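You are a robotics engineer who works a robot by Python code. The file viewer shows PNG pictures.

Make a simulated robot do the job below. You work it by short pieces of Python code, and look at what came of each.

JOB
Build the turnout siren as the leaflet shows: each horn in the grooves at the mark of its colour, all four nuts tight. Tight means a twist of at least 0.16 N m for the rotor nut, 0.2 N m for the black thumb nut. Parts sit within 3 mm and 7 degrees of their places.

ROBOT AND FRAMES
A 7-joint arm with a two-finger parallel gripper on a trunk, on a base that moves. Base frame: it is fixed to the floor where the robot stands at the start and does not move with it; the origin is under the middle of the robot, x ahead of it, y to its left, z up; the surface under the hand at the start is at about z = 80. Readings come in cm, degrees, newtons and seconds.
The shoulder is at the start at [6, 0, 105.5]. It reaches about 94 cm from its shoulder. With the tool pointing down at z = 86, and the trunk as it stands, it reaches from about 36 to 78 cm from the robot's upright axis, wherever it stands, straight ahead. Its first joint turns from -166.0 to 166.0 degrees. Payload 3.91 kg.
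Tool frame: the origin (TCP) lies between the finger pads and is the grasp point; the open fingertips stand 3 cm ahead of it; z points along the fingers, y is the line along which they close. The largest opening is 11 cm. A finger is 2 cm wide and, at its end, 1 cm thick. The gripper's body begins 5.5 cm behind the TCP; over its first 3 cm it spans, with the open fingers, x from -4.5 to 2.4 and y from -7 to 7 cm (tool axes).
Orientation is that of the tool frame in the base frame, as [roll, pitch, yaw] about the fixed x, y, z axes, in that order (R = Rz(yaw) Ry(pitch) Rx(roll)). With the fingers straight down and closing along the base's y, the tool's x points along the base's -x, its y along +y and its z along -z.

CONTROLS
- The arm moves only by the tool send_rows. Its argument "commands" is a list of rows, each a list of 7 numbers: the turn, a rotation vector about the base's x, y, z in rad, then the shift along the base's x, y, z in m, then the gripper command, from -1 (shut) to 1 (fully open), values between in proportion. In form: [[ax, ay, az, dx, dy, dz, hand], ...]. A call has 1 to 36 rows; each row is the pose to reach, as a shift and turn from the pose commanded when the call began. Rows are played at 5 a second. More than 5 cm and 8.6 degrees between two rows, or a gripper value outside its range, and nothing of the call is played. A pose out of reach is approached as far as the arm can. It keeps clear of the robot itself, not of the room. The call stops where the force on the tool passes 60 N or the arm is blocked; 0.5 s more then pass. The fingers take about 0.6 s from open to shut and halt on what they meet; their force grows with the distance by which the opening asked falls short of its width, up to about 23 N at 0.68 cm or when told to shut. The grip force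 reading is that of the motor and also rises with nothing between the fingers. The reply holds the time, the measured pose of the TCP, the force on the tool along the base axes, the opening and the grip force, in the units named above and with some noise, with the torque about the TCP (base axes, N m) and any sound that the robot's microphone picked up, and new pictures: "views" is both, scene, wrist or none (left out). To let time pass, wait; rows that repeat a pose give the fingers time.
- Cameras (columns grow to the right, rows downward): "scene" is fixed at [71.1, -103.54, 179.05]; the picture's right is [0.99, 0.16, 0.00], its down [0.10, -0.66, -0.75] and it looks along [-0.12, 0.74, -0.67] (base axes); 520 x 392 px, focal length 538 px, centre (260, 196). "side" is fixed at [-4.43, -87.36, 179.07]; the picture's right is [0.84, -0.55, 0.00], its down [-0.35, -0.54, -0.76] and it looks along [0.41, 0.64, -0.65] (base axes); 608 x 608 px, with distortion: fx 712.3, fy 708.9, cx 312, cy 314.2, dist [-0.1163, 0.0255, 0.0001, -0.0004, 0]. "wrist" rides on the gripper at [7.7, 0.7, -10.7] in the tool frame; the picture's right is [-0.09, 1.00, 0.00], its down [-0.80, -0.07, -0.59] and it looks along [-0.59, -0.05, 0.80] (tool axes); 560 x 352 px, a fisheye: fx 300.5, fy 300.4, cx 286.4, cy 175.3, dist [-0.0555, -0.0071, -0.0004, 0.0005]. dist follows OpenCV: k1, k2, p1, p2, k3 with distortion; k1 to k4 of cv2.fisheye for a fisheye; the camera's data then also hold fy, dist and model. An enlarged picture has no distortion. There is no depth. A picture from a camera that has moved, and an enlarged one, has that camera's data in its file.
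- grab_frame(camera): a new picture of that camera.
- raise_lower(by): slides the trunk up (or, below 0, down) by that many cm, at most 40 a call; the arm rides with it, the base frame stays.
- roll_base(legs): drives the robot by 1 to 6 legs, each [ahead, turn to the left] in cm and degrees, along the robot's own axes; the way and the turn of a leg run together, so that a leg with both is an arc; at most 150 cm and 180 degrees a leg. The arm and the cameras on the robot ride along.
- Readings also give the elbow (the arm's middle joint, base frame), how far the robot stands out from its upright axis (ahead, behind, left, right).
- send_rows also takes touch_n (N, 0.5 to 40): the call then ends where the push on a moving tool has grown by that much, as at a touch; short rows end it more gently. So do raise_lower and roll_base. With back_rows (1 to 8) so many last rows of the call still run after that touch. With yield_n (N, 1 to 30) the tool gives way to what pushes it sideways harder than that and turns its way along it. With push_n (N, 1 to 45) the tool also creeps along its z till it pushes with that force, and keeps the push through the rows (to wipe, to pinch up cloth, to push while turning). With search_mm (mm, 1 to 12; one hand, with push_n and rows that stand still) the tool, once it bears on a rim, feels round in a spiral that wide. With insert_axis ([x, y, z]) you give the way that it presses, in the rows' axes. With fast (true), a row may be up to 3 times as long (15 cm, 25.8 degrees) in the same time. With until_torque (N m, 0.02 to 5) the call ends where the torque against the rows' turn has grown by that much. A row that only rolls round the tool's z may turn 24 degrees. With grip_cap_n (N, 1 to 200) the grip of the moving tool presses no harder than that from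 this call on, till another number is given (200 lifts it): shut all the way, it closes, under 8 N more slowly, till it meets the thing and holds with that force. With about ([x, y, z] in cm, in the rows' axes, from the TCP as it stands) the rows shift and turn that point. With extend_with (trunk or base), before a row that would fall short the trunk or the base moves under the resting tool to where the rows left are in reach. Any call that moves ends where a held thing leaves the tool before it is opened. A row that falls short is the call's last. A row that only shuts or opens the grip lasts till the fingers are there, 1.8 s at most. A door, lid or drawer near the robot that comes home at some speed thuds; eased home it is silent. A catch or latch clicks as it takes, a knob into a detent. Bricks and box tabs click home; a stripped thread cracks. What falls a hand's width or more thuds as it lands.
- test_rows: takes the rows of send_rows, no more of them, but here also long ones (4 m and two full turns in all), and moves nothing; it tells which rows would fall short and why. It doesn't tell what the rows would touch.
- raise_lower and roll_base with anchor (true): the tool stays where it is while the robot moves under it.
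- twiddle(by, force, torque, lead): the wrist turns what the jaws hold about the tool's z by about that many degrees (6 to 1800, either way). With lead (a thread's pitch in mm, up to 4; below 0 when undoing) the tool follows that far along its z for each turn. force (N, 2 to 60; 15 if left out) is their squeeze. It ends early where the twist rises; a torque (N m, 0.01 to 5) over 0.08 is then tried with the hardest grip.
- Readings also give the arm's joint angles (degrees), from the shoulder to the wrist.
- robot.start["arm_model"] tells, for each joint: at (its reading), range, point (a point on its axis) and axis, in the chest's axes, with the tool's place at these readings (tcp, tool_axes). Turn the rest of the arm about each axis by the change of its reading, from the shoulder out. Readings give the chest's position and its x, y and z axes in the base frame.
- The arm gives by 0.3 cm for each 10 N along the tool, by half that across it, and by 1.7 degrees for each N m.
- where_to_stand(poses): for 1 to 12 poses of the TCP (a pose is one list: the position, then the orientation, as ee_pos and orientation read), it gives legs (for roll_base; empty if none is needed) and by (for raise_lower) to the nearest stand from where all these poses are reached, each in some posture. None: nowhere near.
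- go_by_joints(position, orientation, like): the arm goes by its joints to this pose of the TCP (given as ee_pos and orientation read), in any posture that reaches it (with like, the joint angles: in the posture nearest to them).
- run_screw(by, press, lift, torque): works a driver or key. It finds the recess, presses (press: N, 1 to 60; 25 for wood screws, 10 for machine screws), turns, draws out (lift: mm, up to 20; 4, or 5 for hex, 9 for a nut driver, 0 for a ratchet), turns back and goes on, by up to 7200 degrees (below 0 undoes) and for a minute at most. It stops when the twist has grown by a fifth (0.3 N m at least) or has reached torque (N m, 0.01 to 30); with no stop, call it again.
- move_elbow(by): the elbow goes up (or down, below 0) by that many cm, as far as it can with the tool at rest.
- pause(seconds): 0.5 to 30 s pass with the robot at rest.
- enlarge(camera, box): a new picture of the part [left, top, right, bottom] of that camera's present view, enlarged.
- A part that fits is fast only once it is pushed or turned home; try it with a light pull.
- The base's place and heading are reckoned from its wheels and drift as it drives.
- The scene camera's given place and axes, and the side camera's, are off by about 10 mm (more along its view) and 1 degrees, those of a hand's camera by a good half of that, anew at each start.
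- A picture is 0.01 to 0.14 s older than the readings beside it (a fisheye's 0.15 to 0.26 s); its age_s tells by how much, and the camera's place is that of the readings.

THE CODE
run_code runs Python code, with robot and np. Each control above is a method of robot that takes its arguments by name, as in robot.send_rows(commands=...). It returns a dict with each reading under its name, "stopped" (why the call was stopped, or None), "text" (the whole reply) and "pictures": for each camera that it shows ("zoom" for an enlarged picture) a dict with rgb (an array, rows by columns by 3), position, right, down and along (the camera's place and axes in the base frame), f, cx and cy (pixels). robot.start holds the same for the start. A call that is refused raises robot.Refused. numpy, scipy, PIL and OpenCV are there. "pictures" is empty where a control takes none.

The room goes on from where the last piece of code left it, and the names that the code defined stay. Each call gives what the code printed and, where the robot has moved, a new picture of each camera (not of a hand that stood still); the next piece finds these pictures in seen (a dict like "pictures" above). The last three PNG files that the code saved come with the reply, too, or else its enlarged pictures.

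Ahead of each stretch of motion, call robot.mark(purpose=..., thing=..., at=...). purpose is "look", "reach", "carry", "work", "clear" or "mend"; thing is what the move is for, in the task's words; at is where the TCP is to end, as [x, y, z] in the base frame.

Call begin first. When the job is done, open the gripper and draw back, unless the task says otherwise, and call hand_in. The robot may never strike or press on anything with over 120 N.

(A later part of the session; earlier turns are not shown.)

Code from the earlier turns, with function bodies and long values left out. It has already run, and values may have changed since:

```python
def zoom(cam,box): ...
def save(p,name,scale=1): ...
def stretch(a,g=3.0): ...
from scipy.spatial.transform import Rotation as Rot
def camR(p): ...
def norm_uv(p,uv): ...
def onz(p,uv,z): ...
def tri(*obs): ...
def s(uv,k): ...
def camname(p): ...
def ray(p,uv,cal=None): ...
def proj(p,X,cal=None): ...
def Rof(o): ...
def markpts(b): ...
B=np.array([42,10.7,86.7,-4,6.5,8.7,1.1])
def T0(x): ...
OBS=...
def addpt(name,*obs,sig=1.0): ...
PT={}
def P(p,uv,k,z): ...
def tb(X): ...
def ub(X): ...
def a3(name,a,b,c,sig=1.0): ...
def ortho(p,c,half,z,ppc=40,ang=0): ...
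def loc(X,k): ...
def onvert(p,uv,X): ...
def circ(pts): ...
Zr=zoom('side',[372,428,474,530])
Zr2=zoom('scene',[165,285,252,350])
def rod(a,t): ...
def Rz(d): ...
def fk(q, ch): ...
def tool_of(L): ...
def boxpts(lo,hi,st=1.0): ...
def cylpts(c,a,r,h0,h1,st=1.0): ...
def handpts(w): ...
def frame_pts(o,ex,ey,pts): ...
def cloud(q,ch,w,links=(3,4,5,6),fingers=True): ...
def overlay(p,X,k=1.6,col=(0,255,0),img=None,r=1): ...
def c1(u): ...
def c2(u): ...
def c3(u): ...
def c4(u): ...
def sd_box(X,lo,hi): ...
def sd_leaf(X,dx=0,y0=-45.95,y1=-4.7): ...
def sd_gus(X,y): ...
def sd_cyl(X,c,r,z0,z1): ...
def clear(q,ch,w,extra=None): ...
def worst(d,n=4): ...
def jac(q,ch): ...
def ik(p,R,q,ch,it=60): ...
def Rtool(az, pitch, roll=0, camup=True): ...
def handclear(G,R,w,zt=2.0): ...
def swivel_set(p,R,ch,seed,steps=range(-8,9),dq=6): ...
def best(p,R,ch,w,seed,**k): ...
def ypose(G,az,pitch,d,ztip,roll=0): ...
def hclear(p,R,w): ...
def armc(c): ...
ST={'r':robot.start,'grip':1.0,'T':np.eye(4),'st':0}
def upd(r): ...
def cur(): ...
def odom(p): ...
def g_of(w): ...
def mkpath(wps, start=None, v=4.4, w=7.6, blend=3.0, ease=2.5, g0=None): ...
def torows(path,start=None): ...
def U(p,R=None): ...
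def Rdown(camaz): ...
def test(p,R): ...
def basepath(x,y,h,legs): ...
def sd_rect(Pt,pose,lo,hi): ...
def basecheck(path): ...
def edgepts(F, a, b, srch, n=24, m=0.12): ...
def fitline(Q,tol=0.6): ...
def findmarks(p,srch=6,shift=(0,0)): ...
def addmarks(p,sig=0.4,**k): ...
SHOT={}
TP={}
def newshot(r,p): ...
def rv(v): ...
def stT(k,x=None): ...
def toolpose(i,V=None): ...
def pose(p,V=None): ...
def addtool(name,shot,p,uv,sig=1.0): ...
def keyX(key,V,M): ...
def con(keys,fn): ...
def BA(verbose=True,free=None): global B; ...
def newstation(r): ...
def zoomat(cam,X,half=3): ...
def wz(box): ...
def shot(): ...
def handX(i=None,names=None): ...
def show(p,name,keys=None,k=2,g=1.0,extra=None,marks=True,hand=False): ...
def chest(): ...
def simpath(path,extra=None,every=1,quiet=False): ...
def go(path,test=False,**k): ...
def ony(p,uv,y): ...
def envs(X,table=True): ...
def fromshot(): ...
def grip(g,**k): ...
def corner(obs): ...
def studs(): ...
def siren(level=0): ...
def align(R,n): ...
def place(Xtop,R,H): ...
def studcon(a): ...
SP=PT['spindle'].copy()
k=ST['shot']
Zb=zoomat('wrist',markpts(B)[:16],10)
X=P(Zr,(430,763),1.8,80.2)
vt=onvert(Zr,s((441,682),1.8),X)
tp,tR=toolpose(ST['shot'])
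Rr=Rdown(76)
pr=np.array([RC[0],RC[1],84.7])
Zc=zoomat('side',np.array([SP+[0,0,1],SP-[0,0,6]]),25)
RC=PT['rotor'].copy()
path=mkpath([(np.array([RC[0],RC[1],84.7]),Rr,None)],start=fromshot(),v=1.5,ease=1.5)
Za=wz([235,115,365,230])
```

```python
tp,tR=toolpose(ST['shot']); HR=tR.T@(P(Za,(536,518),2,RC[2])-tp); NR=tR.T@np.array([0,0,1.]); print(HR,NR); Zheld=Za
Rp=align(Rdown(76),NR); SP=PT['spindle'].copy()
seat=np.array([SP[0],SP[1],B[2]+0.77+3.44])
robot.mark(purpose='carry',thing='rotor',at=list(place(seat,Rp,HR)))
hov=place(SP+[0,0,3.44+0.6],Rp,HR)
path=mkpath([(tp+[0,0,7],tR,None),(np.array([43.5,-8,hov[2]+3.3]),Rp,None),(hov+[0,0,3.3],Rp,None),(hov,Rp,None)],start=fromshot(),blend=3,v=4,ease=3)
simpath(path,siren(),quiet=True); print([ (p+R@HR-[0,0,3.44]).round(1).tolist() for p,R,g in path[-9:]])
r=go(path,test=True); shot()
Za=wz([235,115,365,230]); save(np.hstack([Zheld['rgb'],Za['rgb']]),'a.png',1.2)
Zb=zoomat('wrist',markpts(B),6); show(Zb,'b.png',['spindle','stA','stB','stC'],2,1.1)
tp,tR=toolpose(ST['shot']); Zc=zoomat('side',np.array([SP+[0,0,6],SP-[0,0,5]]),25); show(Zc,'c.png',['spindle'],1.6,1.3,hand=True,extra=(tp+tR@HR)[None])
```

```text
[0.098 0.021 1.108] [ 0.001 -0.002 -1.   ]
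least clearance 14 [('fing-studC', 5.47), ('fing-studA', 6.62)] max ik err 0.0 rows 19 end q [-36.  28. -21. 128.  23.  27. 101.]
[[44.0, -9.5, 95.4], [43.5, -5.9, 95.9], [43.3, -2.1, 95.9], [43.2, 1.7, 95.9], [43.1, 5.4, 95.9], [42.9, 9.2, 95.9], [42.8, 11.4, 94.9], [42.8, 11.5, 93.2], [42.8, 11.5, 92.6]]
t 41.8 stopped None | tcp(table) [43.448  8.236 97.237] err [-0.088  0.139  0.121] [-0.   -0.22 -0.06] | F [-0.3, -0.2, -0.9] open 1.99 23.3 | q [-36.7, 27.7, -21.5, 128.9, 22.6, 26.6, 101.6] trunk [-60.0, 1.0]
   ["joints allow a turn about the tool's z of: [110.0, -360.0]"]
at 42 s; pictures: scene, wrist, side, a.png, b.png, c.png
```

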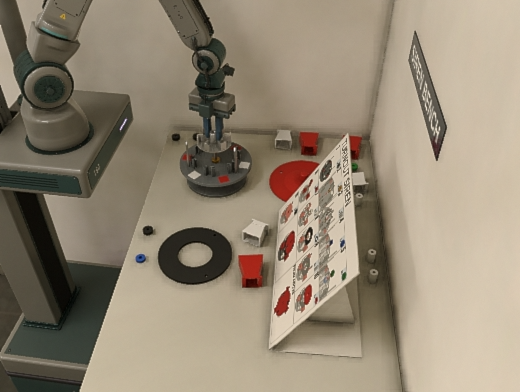

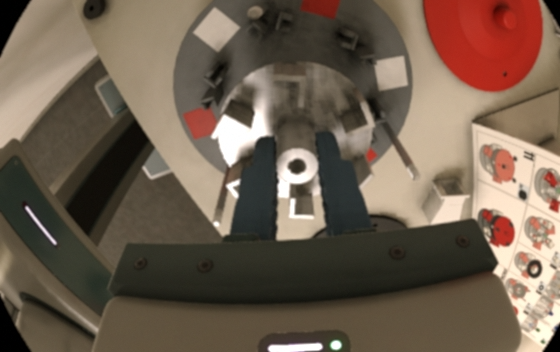

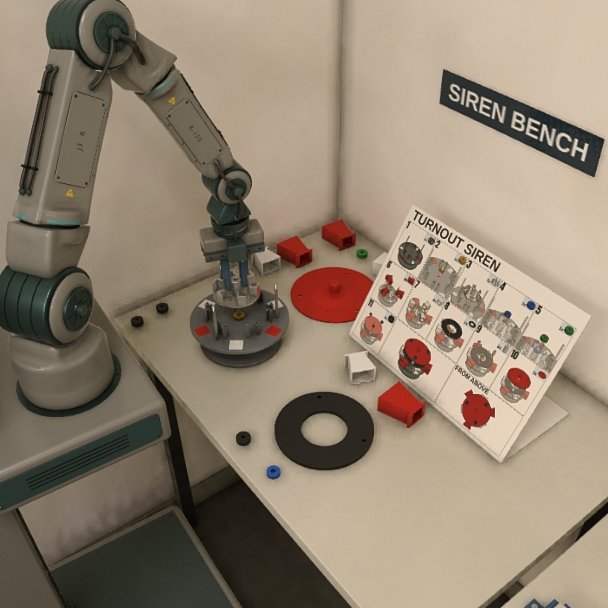

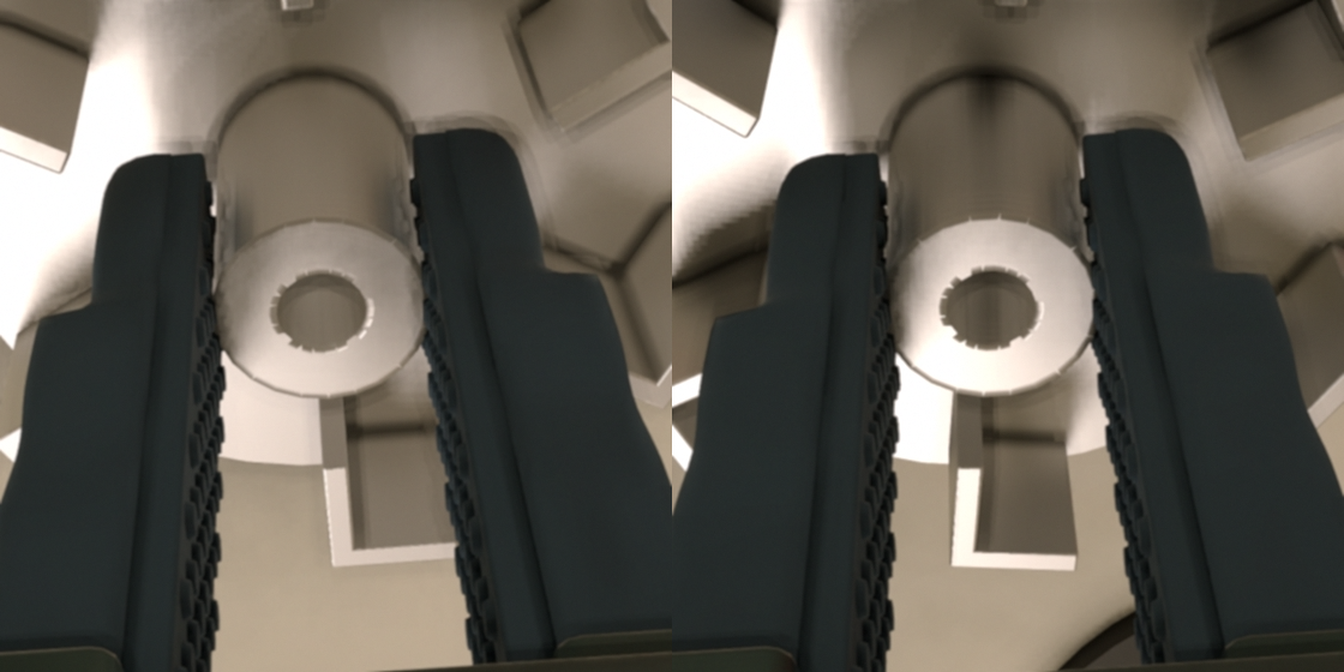

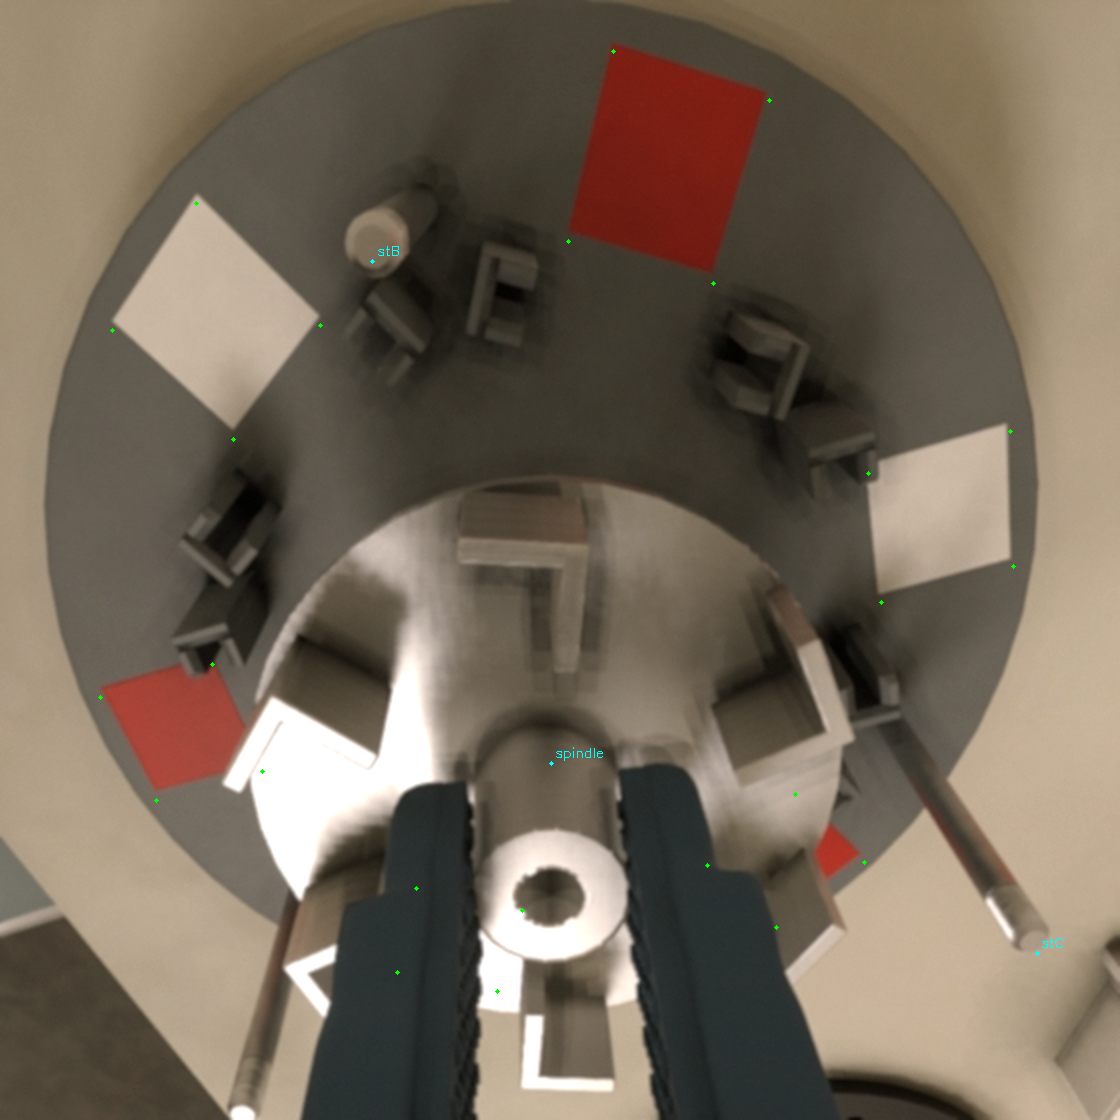

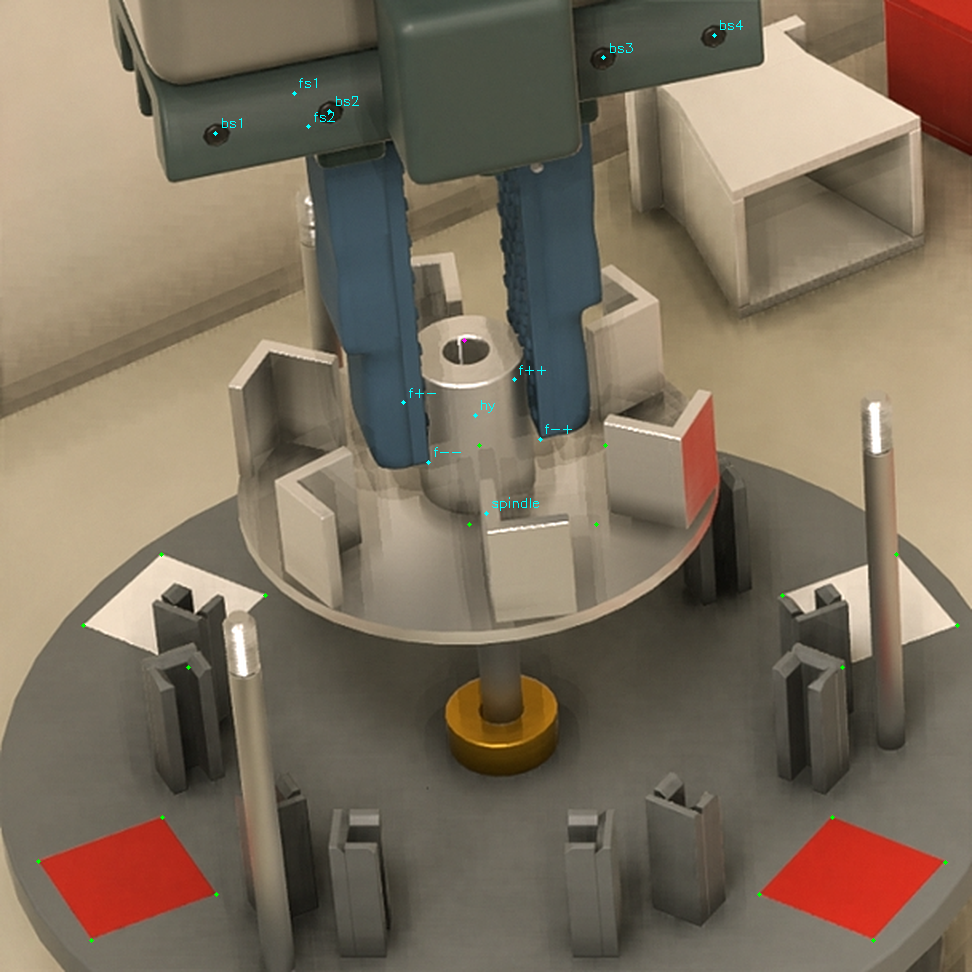

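```python
k=ST['shot']; addmarks(Zb,srch=8); addpt('stB',(Zb,s((372,245),2)),sig=2); addpt('stC',(Zb,s((1033,941),2)),sig=1.5)
for n,uv in {'bs1':(216,135),'bs2':(331,111),'bs3':(603,58),'bs4':(713,36)}.items(): addtool(n,k,Zc,s(uv,1.6),1.0)
TP['hr']=HR.copy(); addtool('hr',k,Zc,s((466,350),1.6),1.0); addtool('hr',k,Za,s((991-672,307),1.2),1.2); addtool('hr',k,Zb,s((549,897),2),1.0)
BA(); tp,tR=toolpose(k); HRw=tp+tR@TP['hr']; print(TP['hr'],HR,'hub-spindle',HRw-PT['spindle'],np.degrees(np.arccos((tR@NR)[2])))
def ring3(c,r,n=48,R=np.eye(3)): a=np.linspace(0,2*np.pi,n,endpoint=False); return np.array(c)+np.c_[r*np.cos(a),r*np.sin(a),0*a]@R.T
E=np.vstack([ring3(HRw,1.1,24),ring3(HRw-[0,0,3.24],4.58)])
show(Zb,'a.png',[],1.6,1.1,extra=E); show(Zc,'b.png',[],1.4,1.2,extra=E)
Zd=zoomat('scene',np.array([SP+[0,0,6],SP-[0,0,5]]),25); show(Zd,'c.png',[],1.8,1.2,extra=E)
```

```text
13 corners; mean [-0.801 -4.593] sd [0.639 0.306]
rms 0.49
 big ('pt', 'R3ft1') wrist 1 [-0.1 -3.2]
B [42.808 11.502 86.165 -3.09   6.795  9.402  1.304] [0.041 0.043 0.041 0.06  0.006 0.009 0.002]
('cam', 'wrist') [ 0.738 -0.044  0.182] [-0.581 -0.3   -0.757] +- [0.03 0.03 0.04] [0.01 0.02 0.03]
('cam', 'side') [ 0.04  -0.074 -0.012] [ 0.425 -0.51   0.004] +- [0.02 0.05 0.04] [0.11 0.06 0.12]
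('cam', 'scene') [-0.135  0.843 -0.024] [ 0.135 -0.023  0.822] +- [0.03 0.05 0.05] [0.13 0.07 0.12]
('st', 1) [0.    0.011 0.961] [ 0.34  -0.119 -0.022] +- [0.03 0.03 0.07] [0.08 0.1  0.03]
('st', 2) [ 0.046 -0.004  0.374] [-0.241 -0.498 -0.001] +- [0.03 0.02 0.06] [0.06 0.08 0.03]
('shot', 10) [0.002 0.002 0.   ] [-0.015  0.018 -0.007] +- [0.06 0.06 0.06] [0.04 0.04 0.05]
('shot', 12) [ 0.048 -0.09   0.05 ] [-0.026 -0.105  0.113] +- [0.05 0.04 0.04] [0.03 0.03 0.03]
[ 0.011 -0.007  1.309] [0.098 0.021 1.108] hub-spindle [-0.161 -0.085  4.084] 0.27440341954199554
at 42 s; pictures: a.png, b.png, c.png
```

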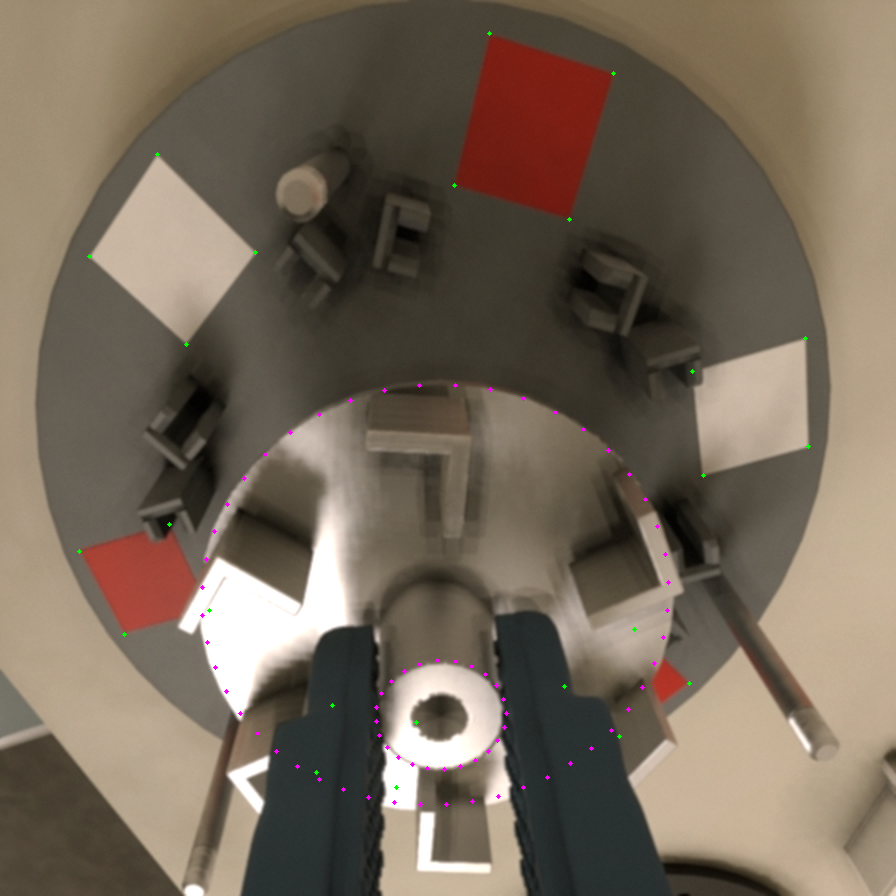

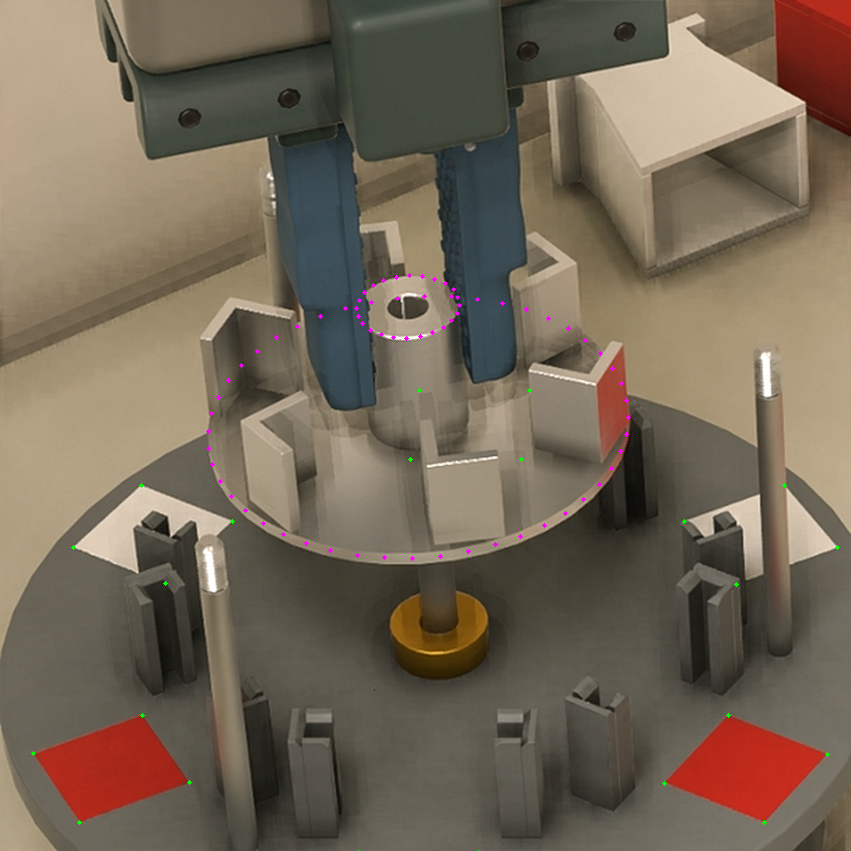

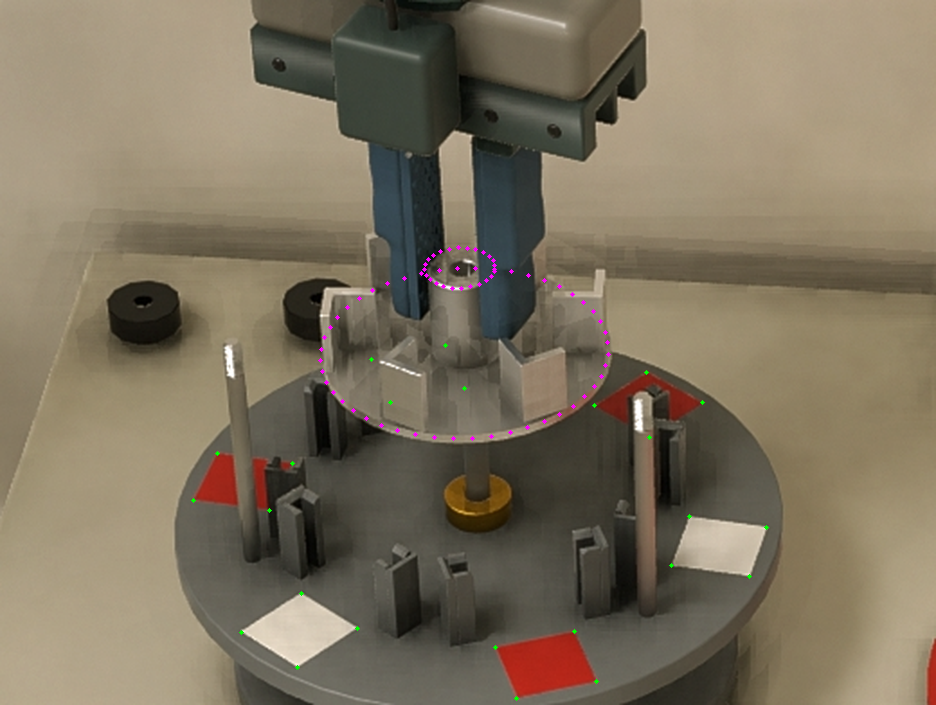

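```python
BA.__code__=BA.__code__.replace(co_consts=tuple(0.12 if c==0.06 else 0.1 if c==0.05 else c for c in BA.__code__.co_consts))
BA(); tp,tR=toolpose(k); HR=TP['hr'].copy(); SP=PT['spindle'].copy(); print('hub-spindle',tp+tR@HR-SP)
Rp=Rz(6)@align(tR,NR)
seat=np.array([SP[0],SP[1],B[2]+0.77+3.44])
path=mkpath([(place(SP+[0,0,3.44+0.35],Rp,HR),Rp,None),(place(seat-[0,0,0.35],Rp,HR),Rp,None)],start=fromshot(),v=0.6,w=4,ease=1,blend=0)
r=go(path,touch_n=4); shot(); tp,tR=toolpose(ST['shot']); print('hub above seat',tp+tR@HR-seat)
Zc=zoomat('side',np.array([SP+[0,0,3],SP-[0,0,6]]),25); show(Zc,'c.png',['spindle'],1.5,1.2)
```

```text
rms 0.45
 big ('pt', 'R3ft1') wrist 1 [-0.1 -3.3]
B [42.806 11.499 86.185 -3.079  6.793  9.401  1.304] [0.075 0.076 0.058 0.094 0.01  0.013 0.002]
('cam', 'wrist') [ 0.729 -0.042  0.16 ] [-0.581 -0.307 -0.759] +- [0.05 0.04 0.05] [0.01 0.03 0.04]
('cam', 'side') [ 0.047 -0.073 -0.022] [ 0.42  -0.507  0.022] +- [0.03 0.07 0.07] [0.18 0.08 0.18]
('cam', 'scene') [-0.131  0.833 -0.032] [ 0.158 -0.027  0.841] +- [0.03 0.07 0.07] [0.2  0.09 0.19]
('st', 1) [-0.001  0.006  0.974] [ 0.347 -0.116 -0.01 ] +- [0.03 0.03 0.11] [0.12 0.14 0.03]
('st', 2) [ 0.027 -0.007  0.364] [-0.242 -0.525  0.002] +- [0.03 0.03 0.1 ] [0.1  0.13 0.03]
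('shot', 10) [0.004 0.    0.   ] [-0.003  0.034 -0.016] +- [0.12 0.12 0.12] [0.07 0.07 0.09]
('shot', 12) [ 0.122 -0.154  0.068] [-0.036 -0.12   0.139] +- [0.07 0.06 0.07] [0.05 0.05 0.04]
hub-spindle [-0.167 -0.095  4.087]
t 43.2 stopped stopped in row 5: the force on the tool changed by as much as was asked; the commanded pose now lies on the row's line, as far along as the tool got | tcp(table) [43.609  8.258 96.684] err [0.036 0.095 5.327] [-0.15 -0.01 -0.12] | F [-0.5, 0.3, -1.4] open 1.99 23.2 | q [-35.1, 28.6, -19.7, 128.3, 21.5, 26.2, 96.8] trunk [-60.0, 1.0]
   ["joints allow a turn about the tool's z of: [120.0, -350.0]", "stopped in row 5: the force on the tool changed by as much as was asked; the commanded pose now lies on the row's line, as far along as the tool got"]
hub above seat [0.042 0.112 4.988]
at 43 s; pictures: scene, wrist, side, c.png
```

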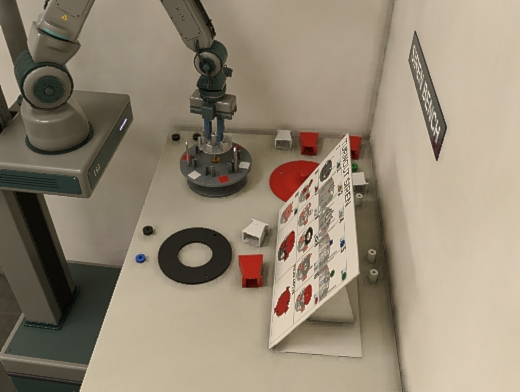

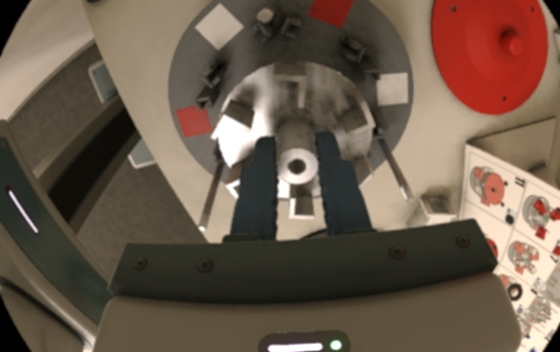

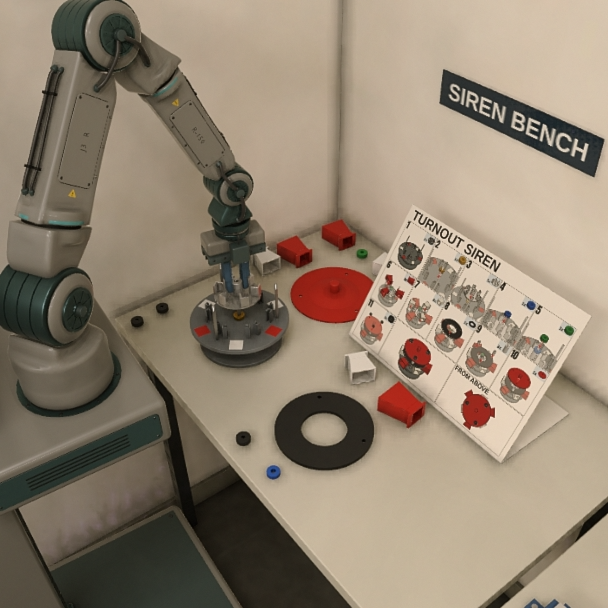

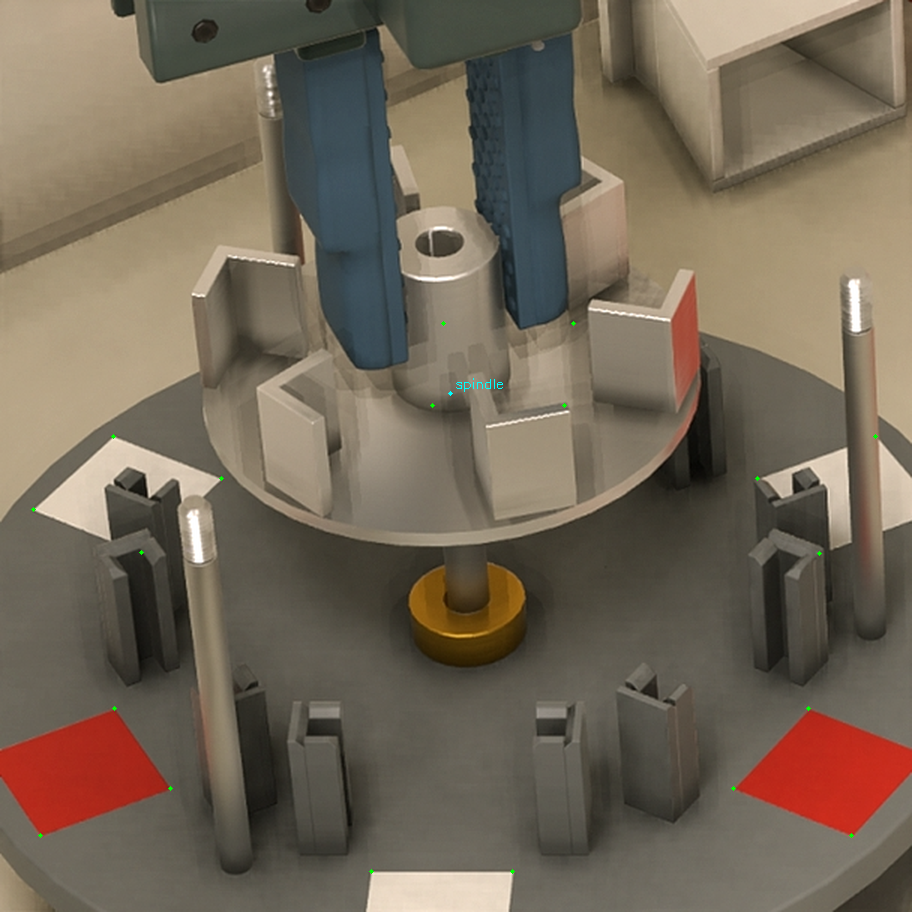

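```python
k=ST['shot']; Zb=zoomat('wrist',markpts(B),6); addmarks(Zb,srch=8)
TP['hr2']=HR.copy(); Za=wz([235,115,365,230])
addtool('bs1',k,Zc,s((204,31),1.5)); addtool('hr',k,Zc,s((439,241),1.5))
BA(False); tp,tR=toolpose(k); print(SHOT[k]['d'],'hub-spindle',tp+tR@TP['hr']-PT['spindle'],np.degrees(Rot.from_matrix(tR@Rp.T).as_rotvec()))
HRw=tp+tR@TP['hr']; E=np.vstack([ring3(HRw,1.1,24),ring3(HRw-[0,0,3.2],4.62),HRw[None]])
show(Za,'a.png',['spindle'],1.6,1.1,extra=E); show(Zb,'b.png',[],2,1.1,extra=E)
Zd=zoomat('scene',np.array([SP+[0,0,4],SP-[0,0,5]]),22); show(Zd,'c.png',[],2.4,1.2,extra=E)
```

```text
14 corners; mean [-3.346  2.594] sd [0.429 0.141]
[-0.002 -0.002  0.     0.093  0.049 -0.08 ] hub-spindle [0.158 0.189 3.352] [-0.22  -0.068 -0.091]
at 43 s; pictures: a.png, b.png, c.png
```

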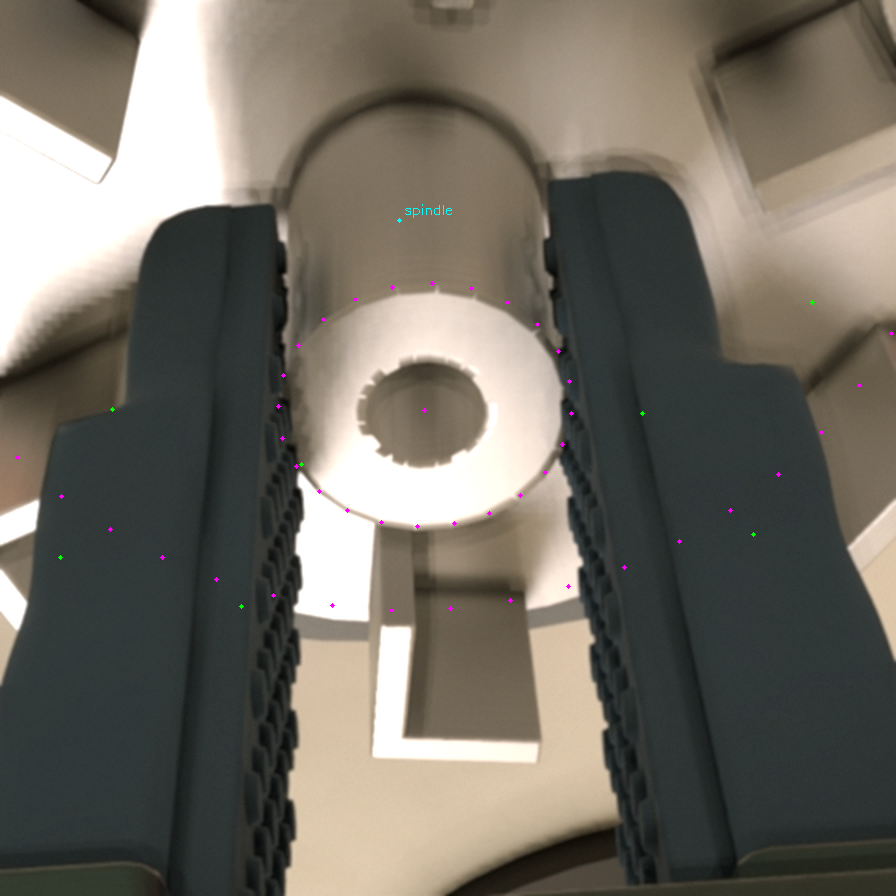

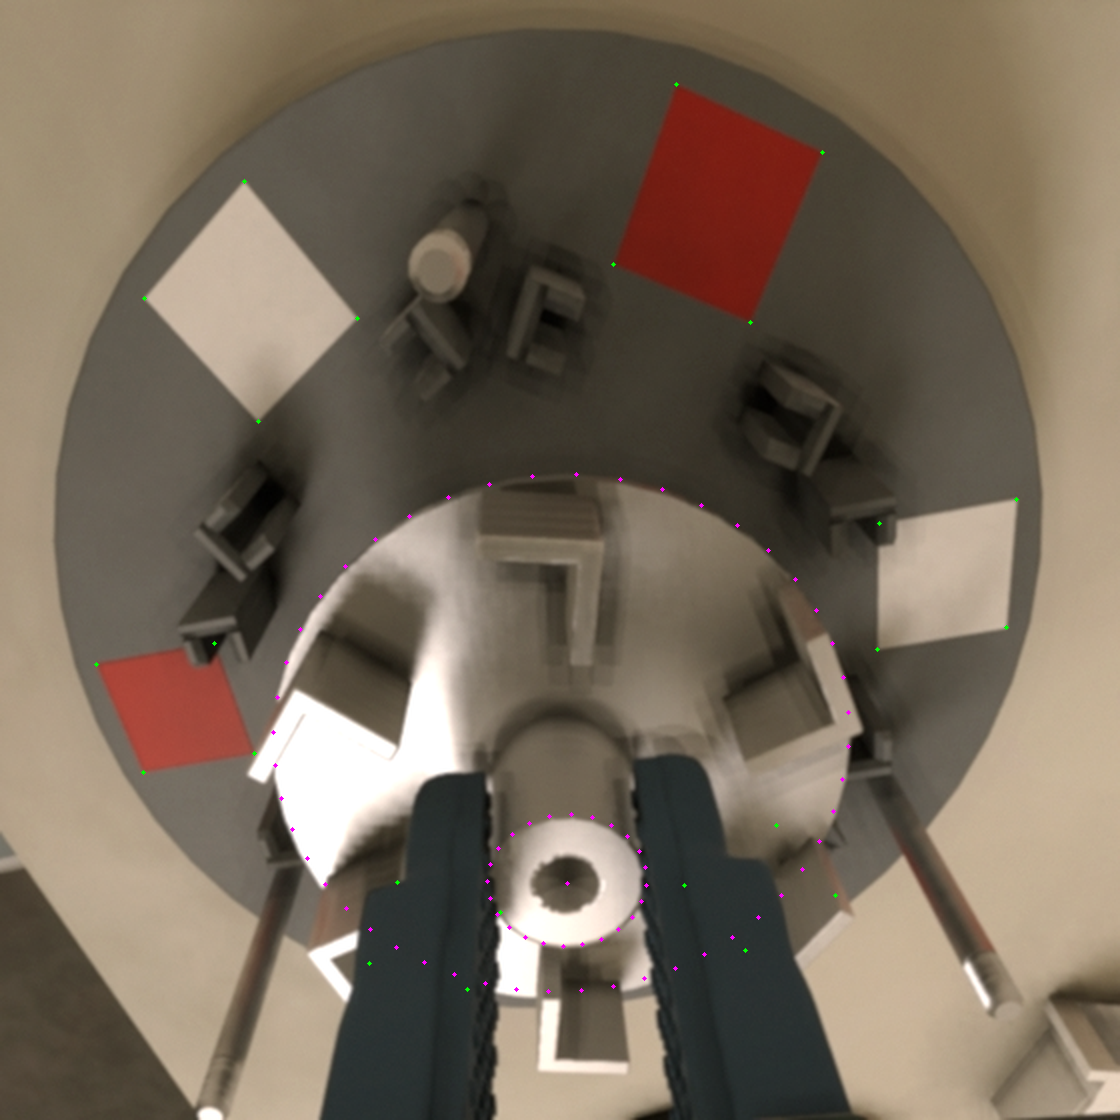

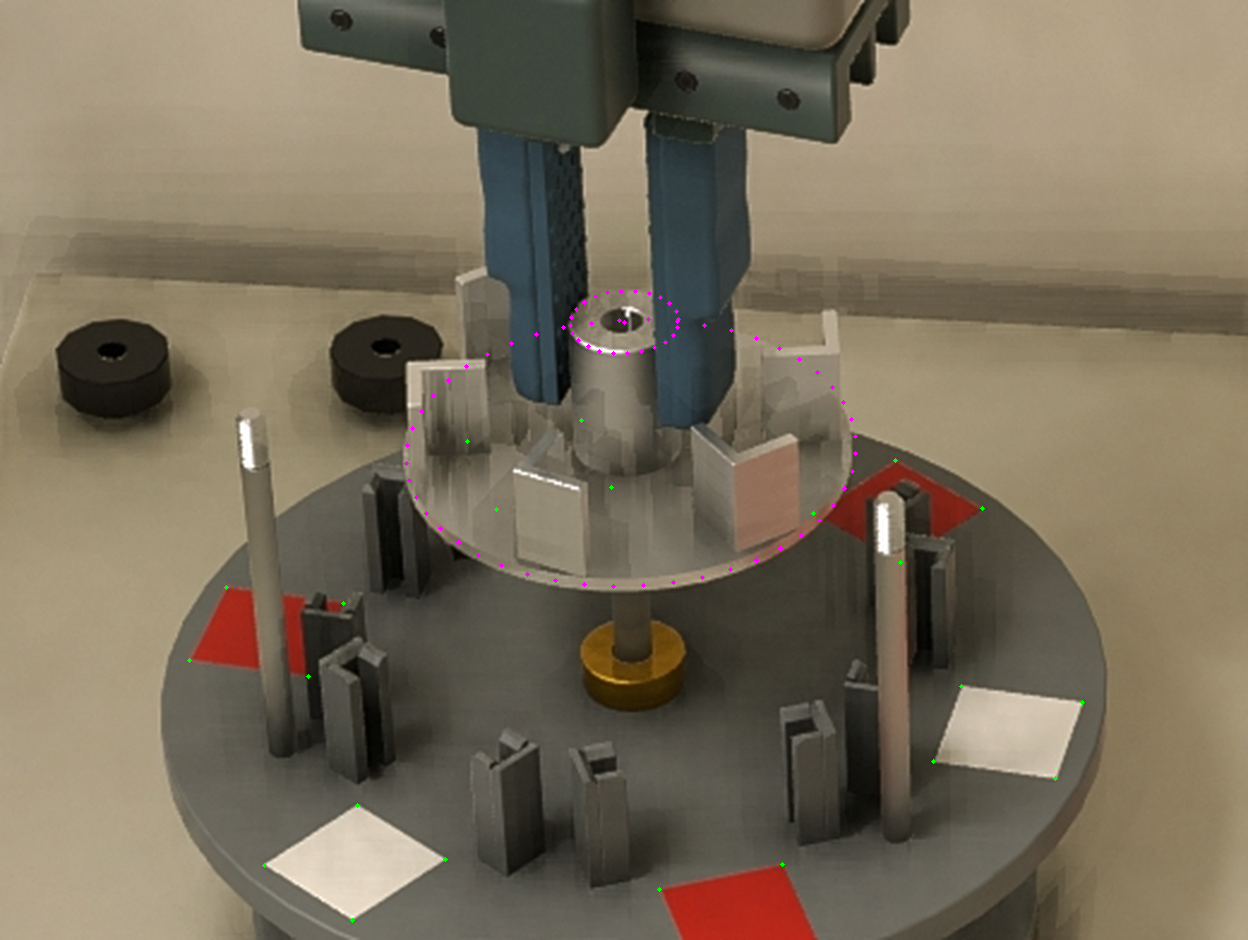

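```python
# give fixed-camera sightings of the hand their own pose entries for the earlier, possibly stale shots
dup={}
for i,(p,uv,key,sg) in enumerate(OBS):
    if key[0]=='tool' and p['_n']!='wrist' and key[2]>=3:
        if key[2] not in dup: dup[key[2]]=len(SHOT); SHOT[len(SHOT)]={**SHOT[key[2]],'d':np.zeros(6)}
        OBS[i]=(p,uv,('tool',key[1],dup[key[2]]),sg)
def settle():
    r=upd(robot.pause(seconds=0.5)); shot(); return r
r=settle(); k=ST['shot']; print(r['ee_pos'],r['wrist_force'],ST['wp']['age_s'])
Zb=zoomat('wrist',markpts(B),6); addmarks(Zb,srch=8)
BA(); tp,tR=toolpose(k); print(SHOT[k]['d'],TP['hr'],'hub-spindle',tp+tR@TP['hr']-PT['spindle'])
HRw=tp+tR@TP['hr']; E=np.vstack([ring3(HRw,1.1,24),ring3(HRw-[0,0,3.2],4.62),HRw[None]])
Za=wz([235,115,365,230]); show(Za,'a.png',['spindle'],1.4,1.1,extra=E)
Zc=zoomat('side',np.array([SP+[0,0,8],SP-[0,0,3]]),25); show(Zc,'b.png',[],1.6,1.2,extra=E,hand=True)
Zd=zoomat('scene',np.array([SP+[0,0,8],SP-[0,0,3]]),15); show(Zd,'c.png',[],2.4,1.2,extra=E,hand=True)
```

```text
[43.19, 11.86, 96.63] [0.8, -1.1, -2.1] 0.242
16 corners; mean [-1.006 -1.571] sd [0.338 0.444]
rms 0.38
 big ('pt', 'R3ft1') wrist 1 [-0.1 -3.3]
B [42.825 11.544 86.168 -3.068  6.801  9.41   1.305] [0.075 0.076 0.052 0.094 0.009 0.012 0.002]
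('cam', 'wrist') [ 0.737 -0.012  0.16 ] [-0.586 -0.296 -0.74 ] +- [0.05 0.04 0.05] [0.01 0.02 0.04]
('cam', 'side') [ 0.072 -0.087 -0.023] [ 0.454 -0.463 -0.011] +- [0.03 0.07 0.07] [0.18 0.08 0.17]
('cam', 'scene') [-0.121  0.855 -0.054] [ 0.14  -0.013  0.777] +- [0.03 0.07 0.07] [0.2  0.09 0.18]
('st', 1) [0.006 0.003 0.956] [ 0.386 -0.095 -0.012] +- [0.03 0.03 0.11] [0.12 0.14 0.03]
('st', 2) [ 0.008 -0.003  0.363] [-0.202 -0.505  0.001] +- [0.03 0.03 0.1 ] [0.09 0.12 0.03]
('shot', 18) [-0.02  -0.016  0.004] [-0.009  0.002 -0.02 ] +- [0.11 0.1  0.11] [0.05 0.08 0.07]
('shot', 19) [ 0.009 -0.036 -0.001] [ 0.012 -0.021 -0.02 ] +- [0.12 0.11 0.12] [0.05 0.08 0.07]
('shot', 20) [-0.004 -0.014 -0.027] [ 0.011 -0.033 -0.   ] +- [0.1  0.08 0.06] [0.04 0.04 0.04]
[-0.    -0.    -0.     0.011 -0.033 -0.   ] [ 0.032 -0.001  1.268] hub-spindle [0.099 0.083 3.417]
at 44 s; pictures: scene, wrist, side, a.png, b.png, c.png
```

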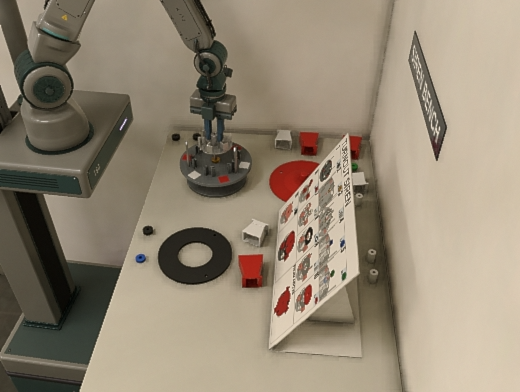

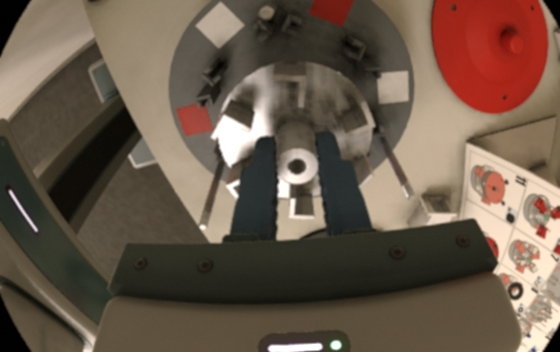

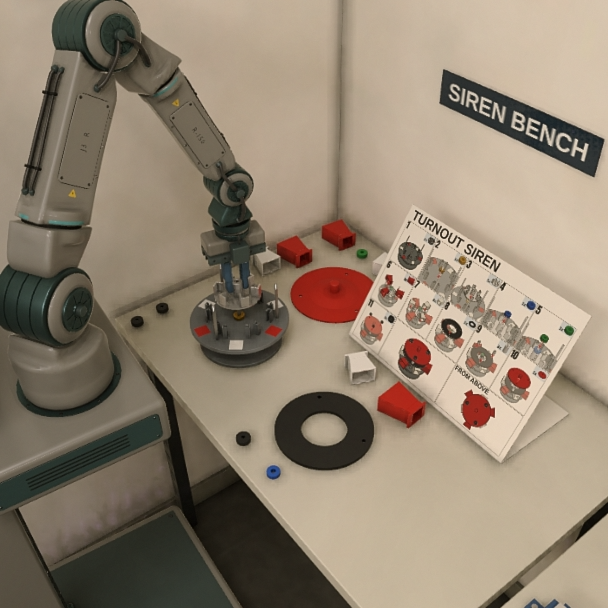

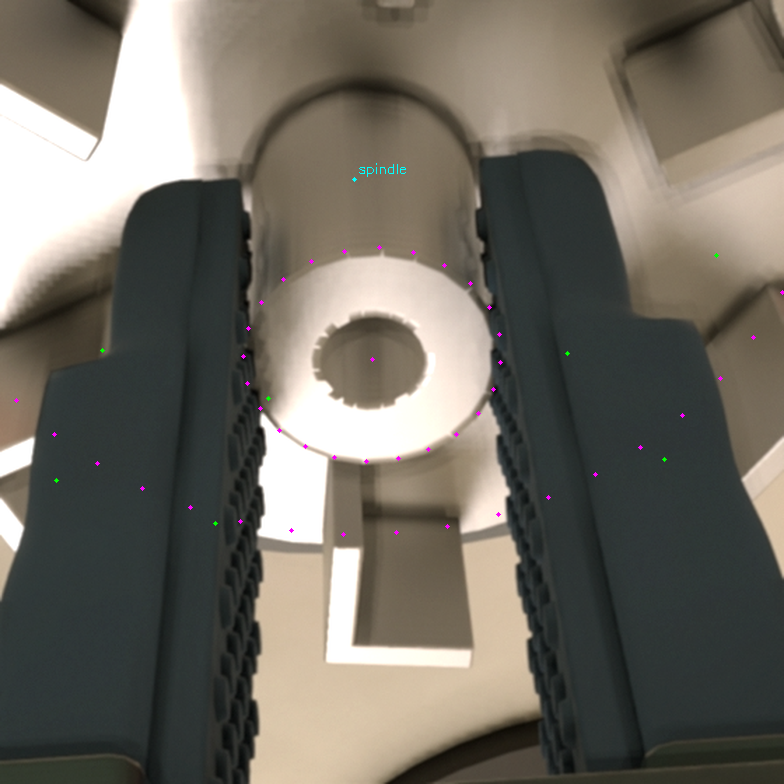

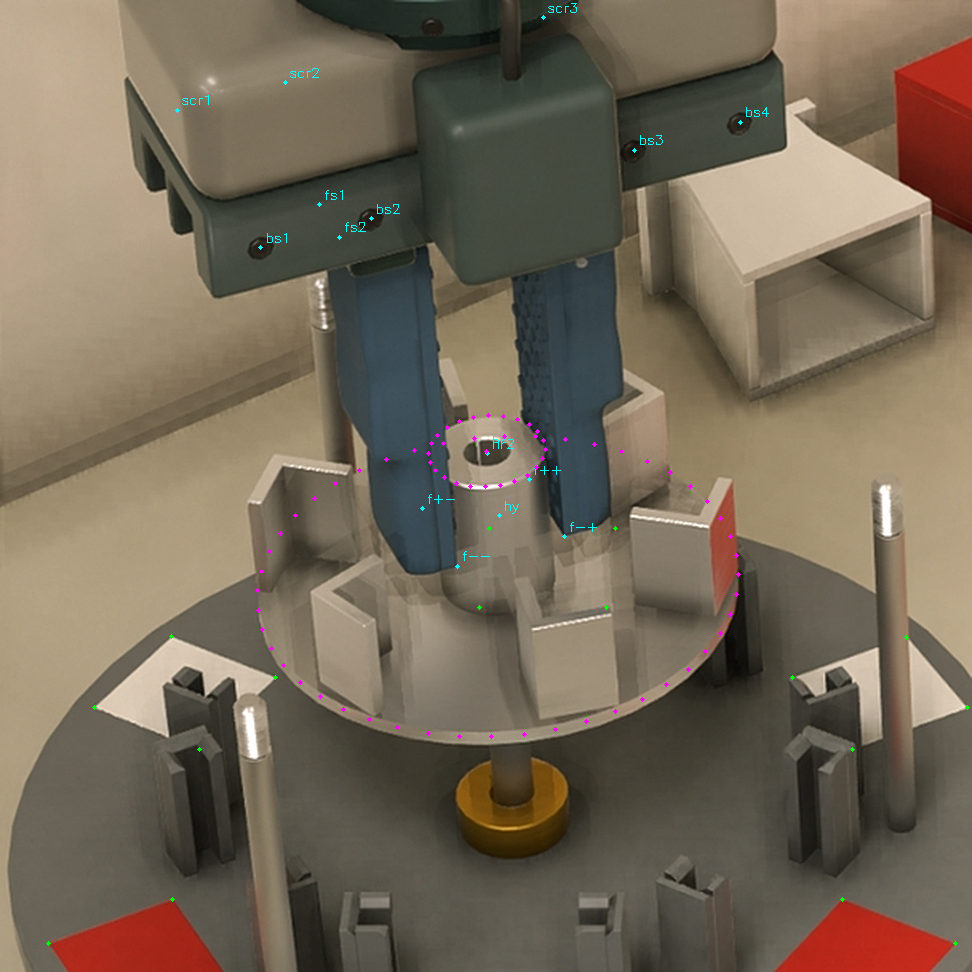

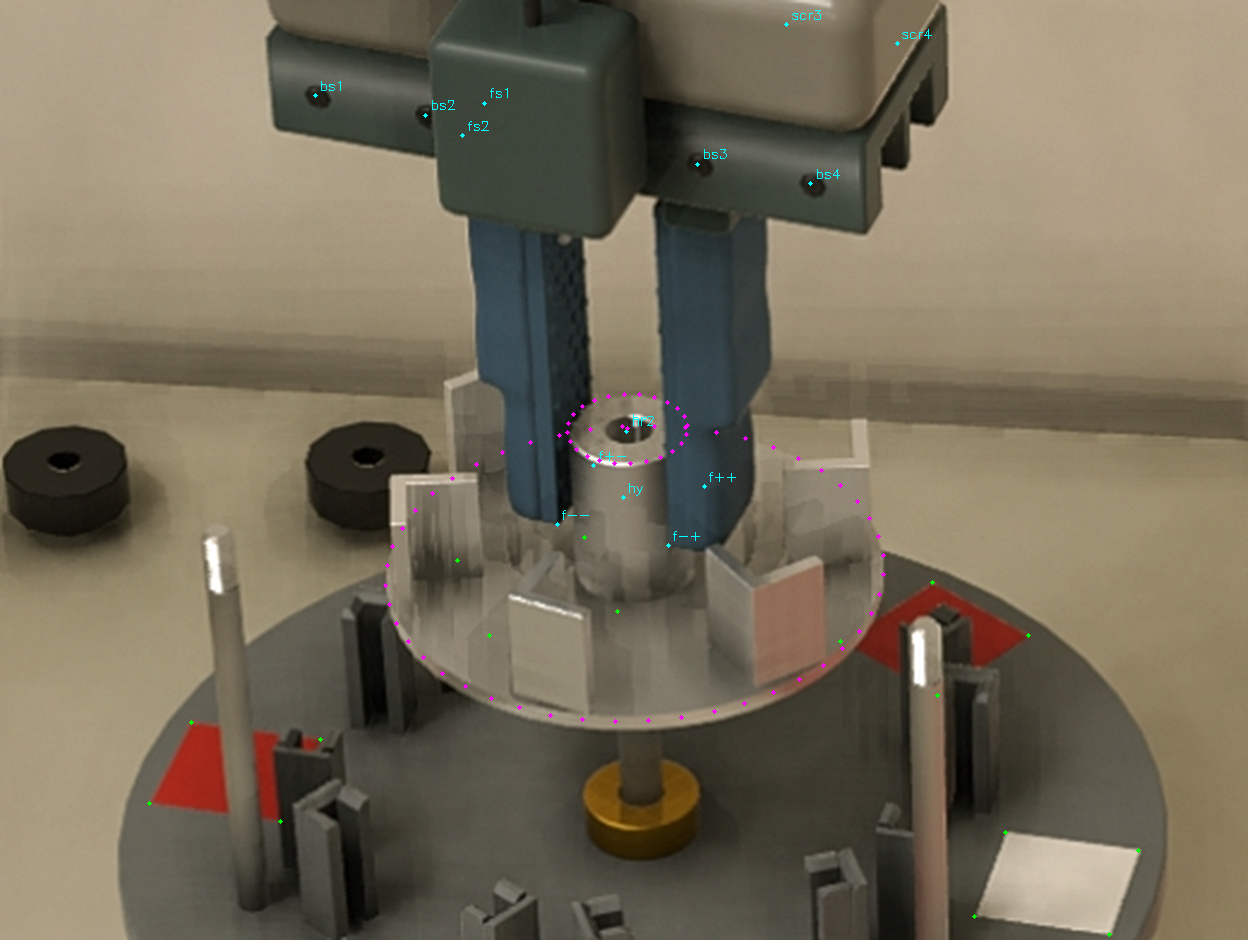

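```python
HR=TP['hr'].copy(); SP=PT['spindle'].copy(); seat=np.array([SP[0],SP[1],B[2]+0.77+3.44]); Rp=tR
st=fromshot(); p1=place(SP+[0,0,3.44+0.05],Rp,HR); p2=place(seat-[0,0,0.35],Rp,HR)
path=[(p1,Rp,-1)]+mkpath([(p2,Rp,-1)],start=(p1,Rp),v=0.6,ease=1.5)
r=go(path,touch_n=5); p,R=cur(); print('hub above seat',p+R@HR-seat)
```

```text
t 45.6 stopped stopped in row 6: the force on the tool changed by as much as was asked; the commanded pose now lies on the row's line, as far along as the tool got | tcp(table) [43.604  8.23  95.045] err [0.017 0.037 3.748] [-0.02 -0.04  0.04] | F [0.4, 0.2, -1.3] open 1.99 23.1 | q [-33.5, 30.8, -17.8, 128.7, 23.2, 23.5, 95.2] trunk [-60.0, 1.0]
   ["joints allow a turn about the tool's z of: [120.0, -350.0]", "stopped in row 6: the force on the tool changed by as much as was asked; the commanded pose now lies on the row's line, as far along as the tool got"]
hub above seat [0.015 0.037 3.398]
at 46 s; pictures: scene, wrist, side
```

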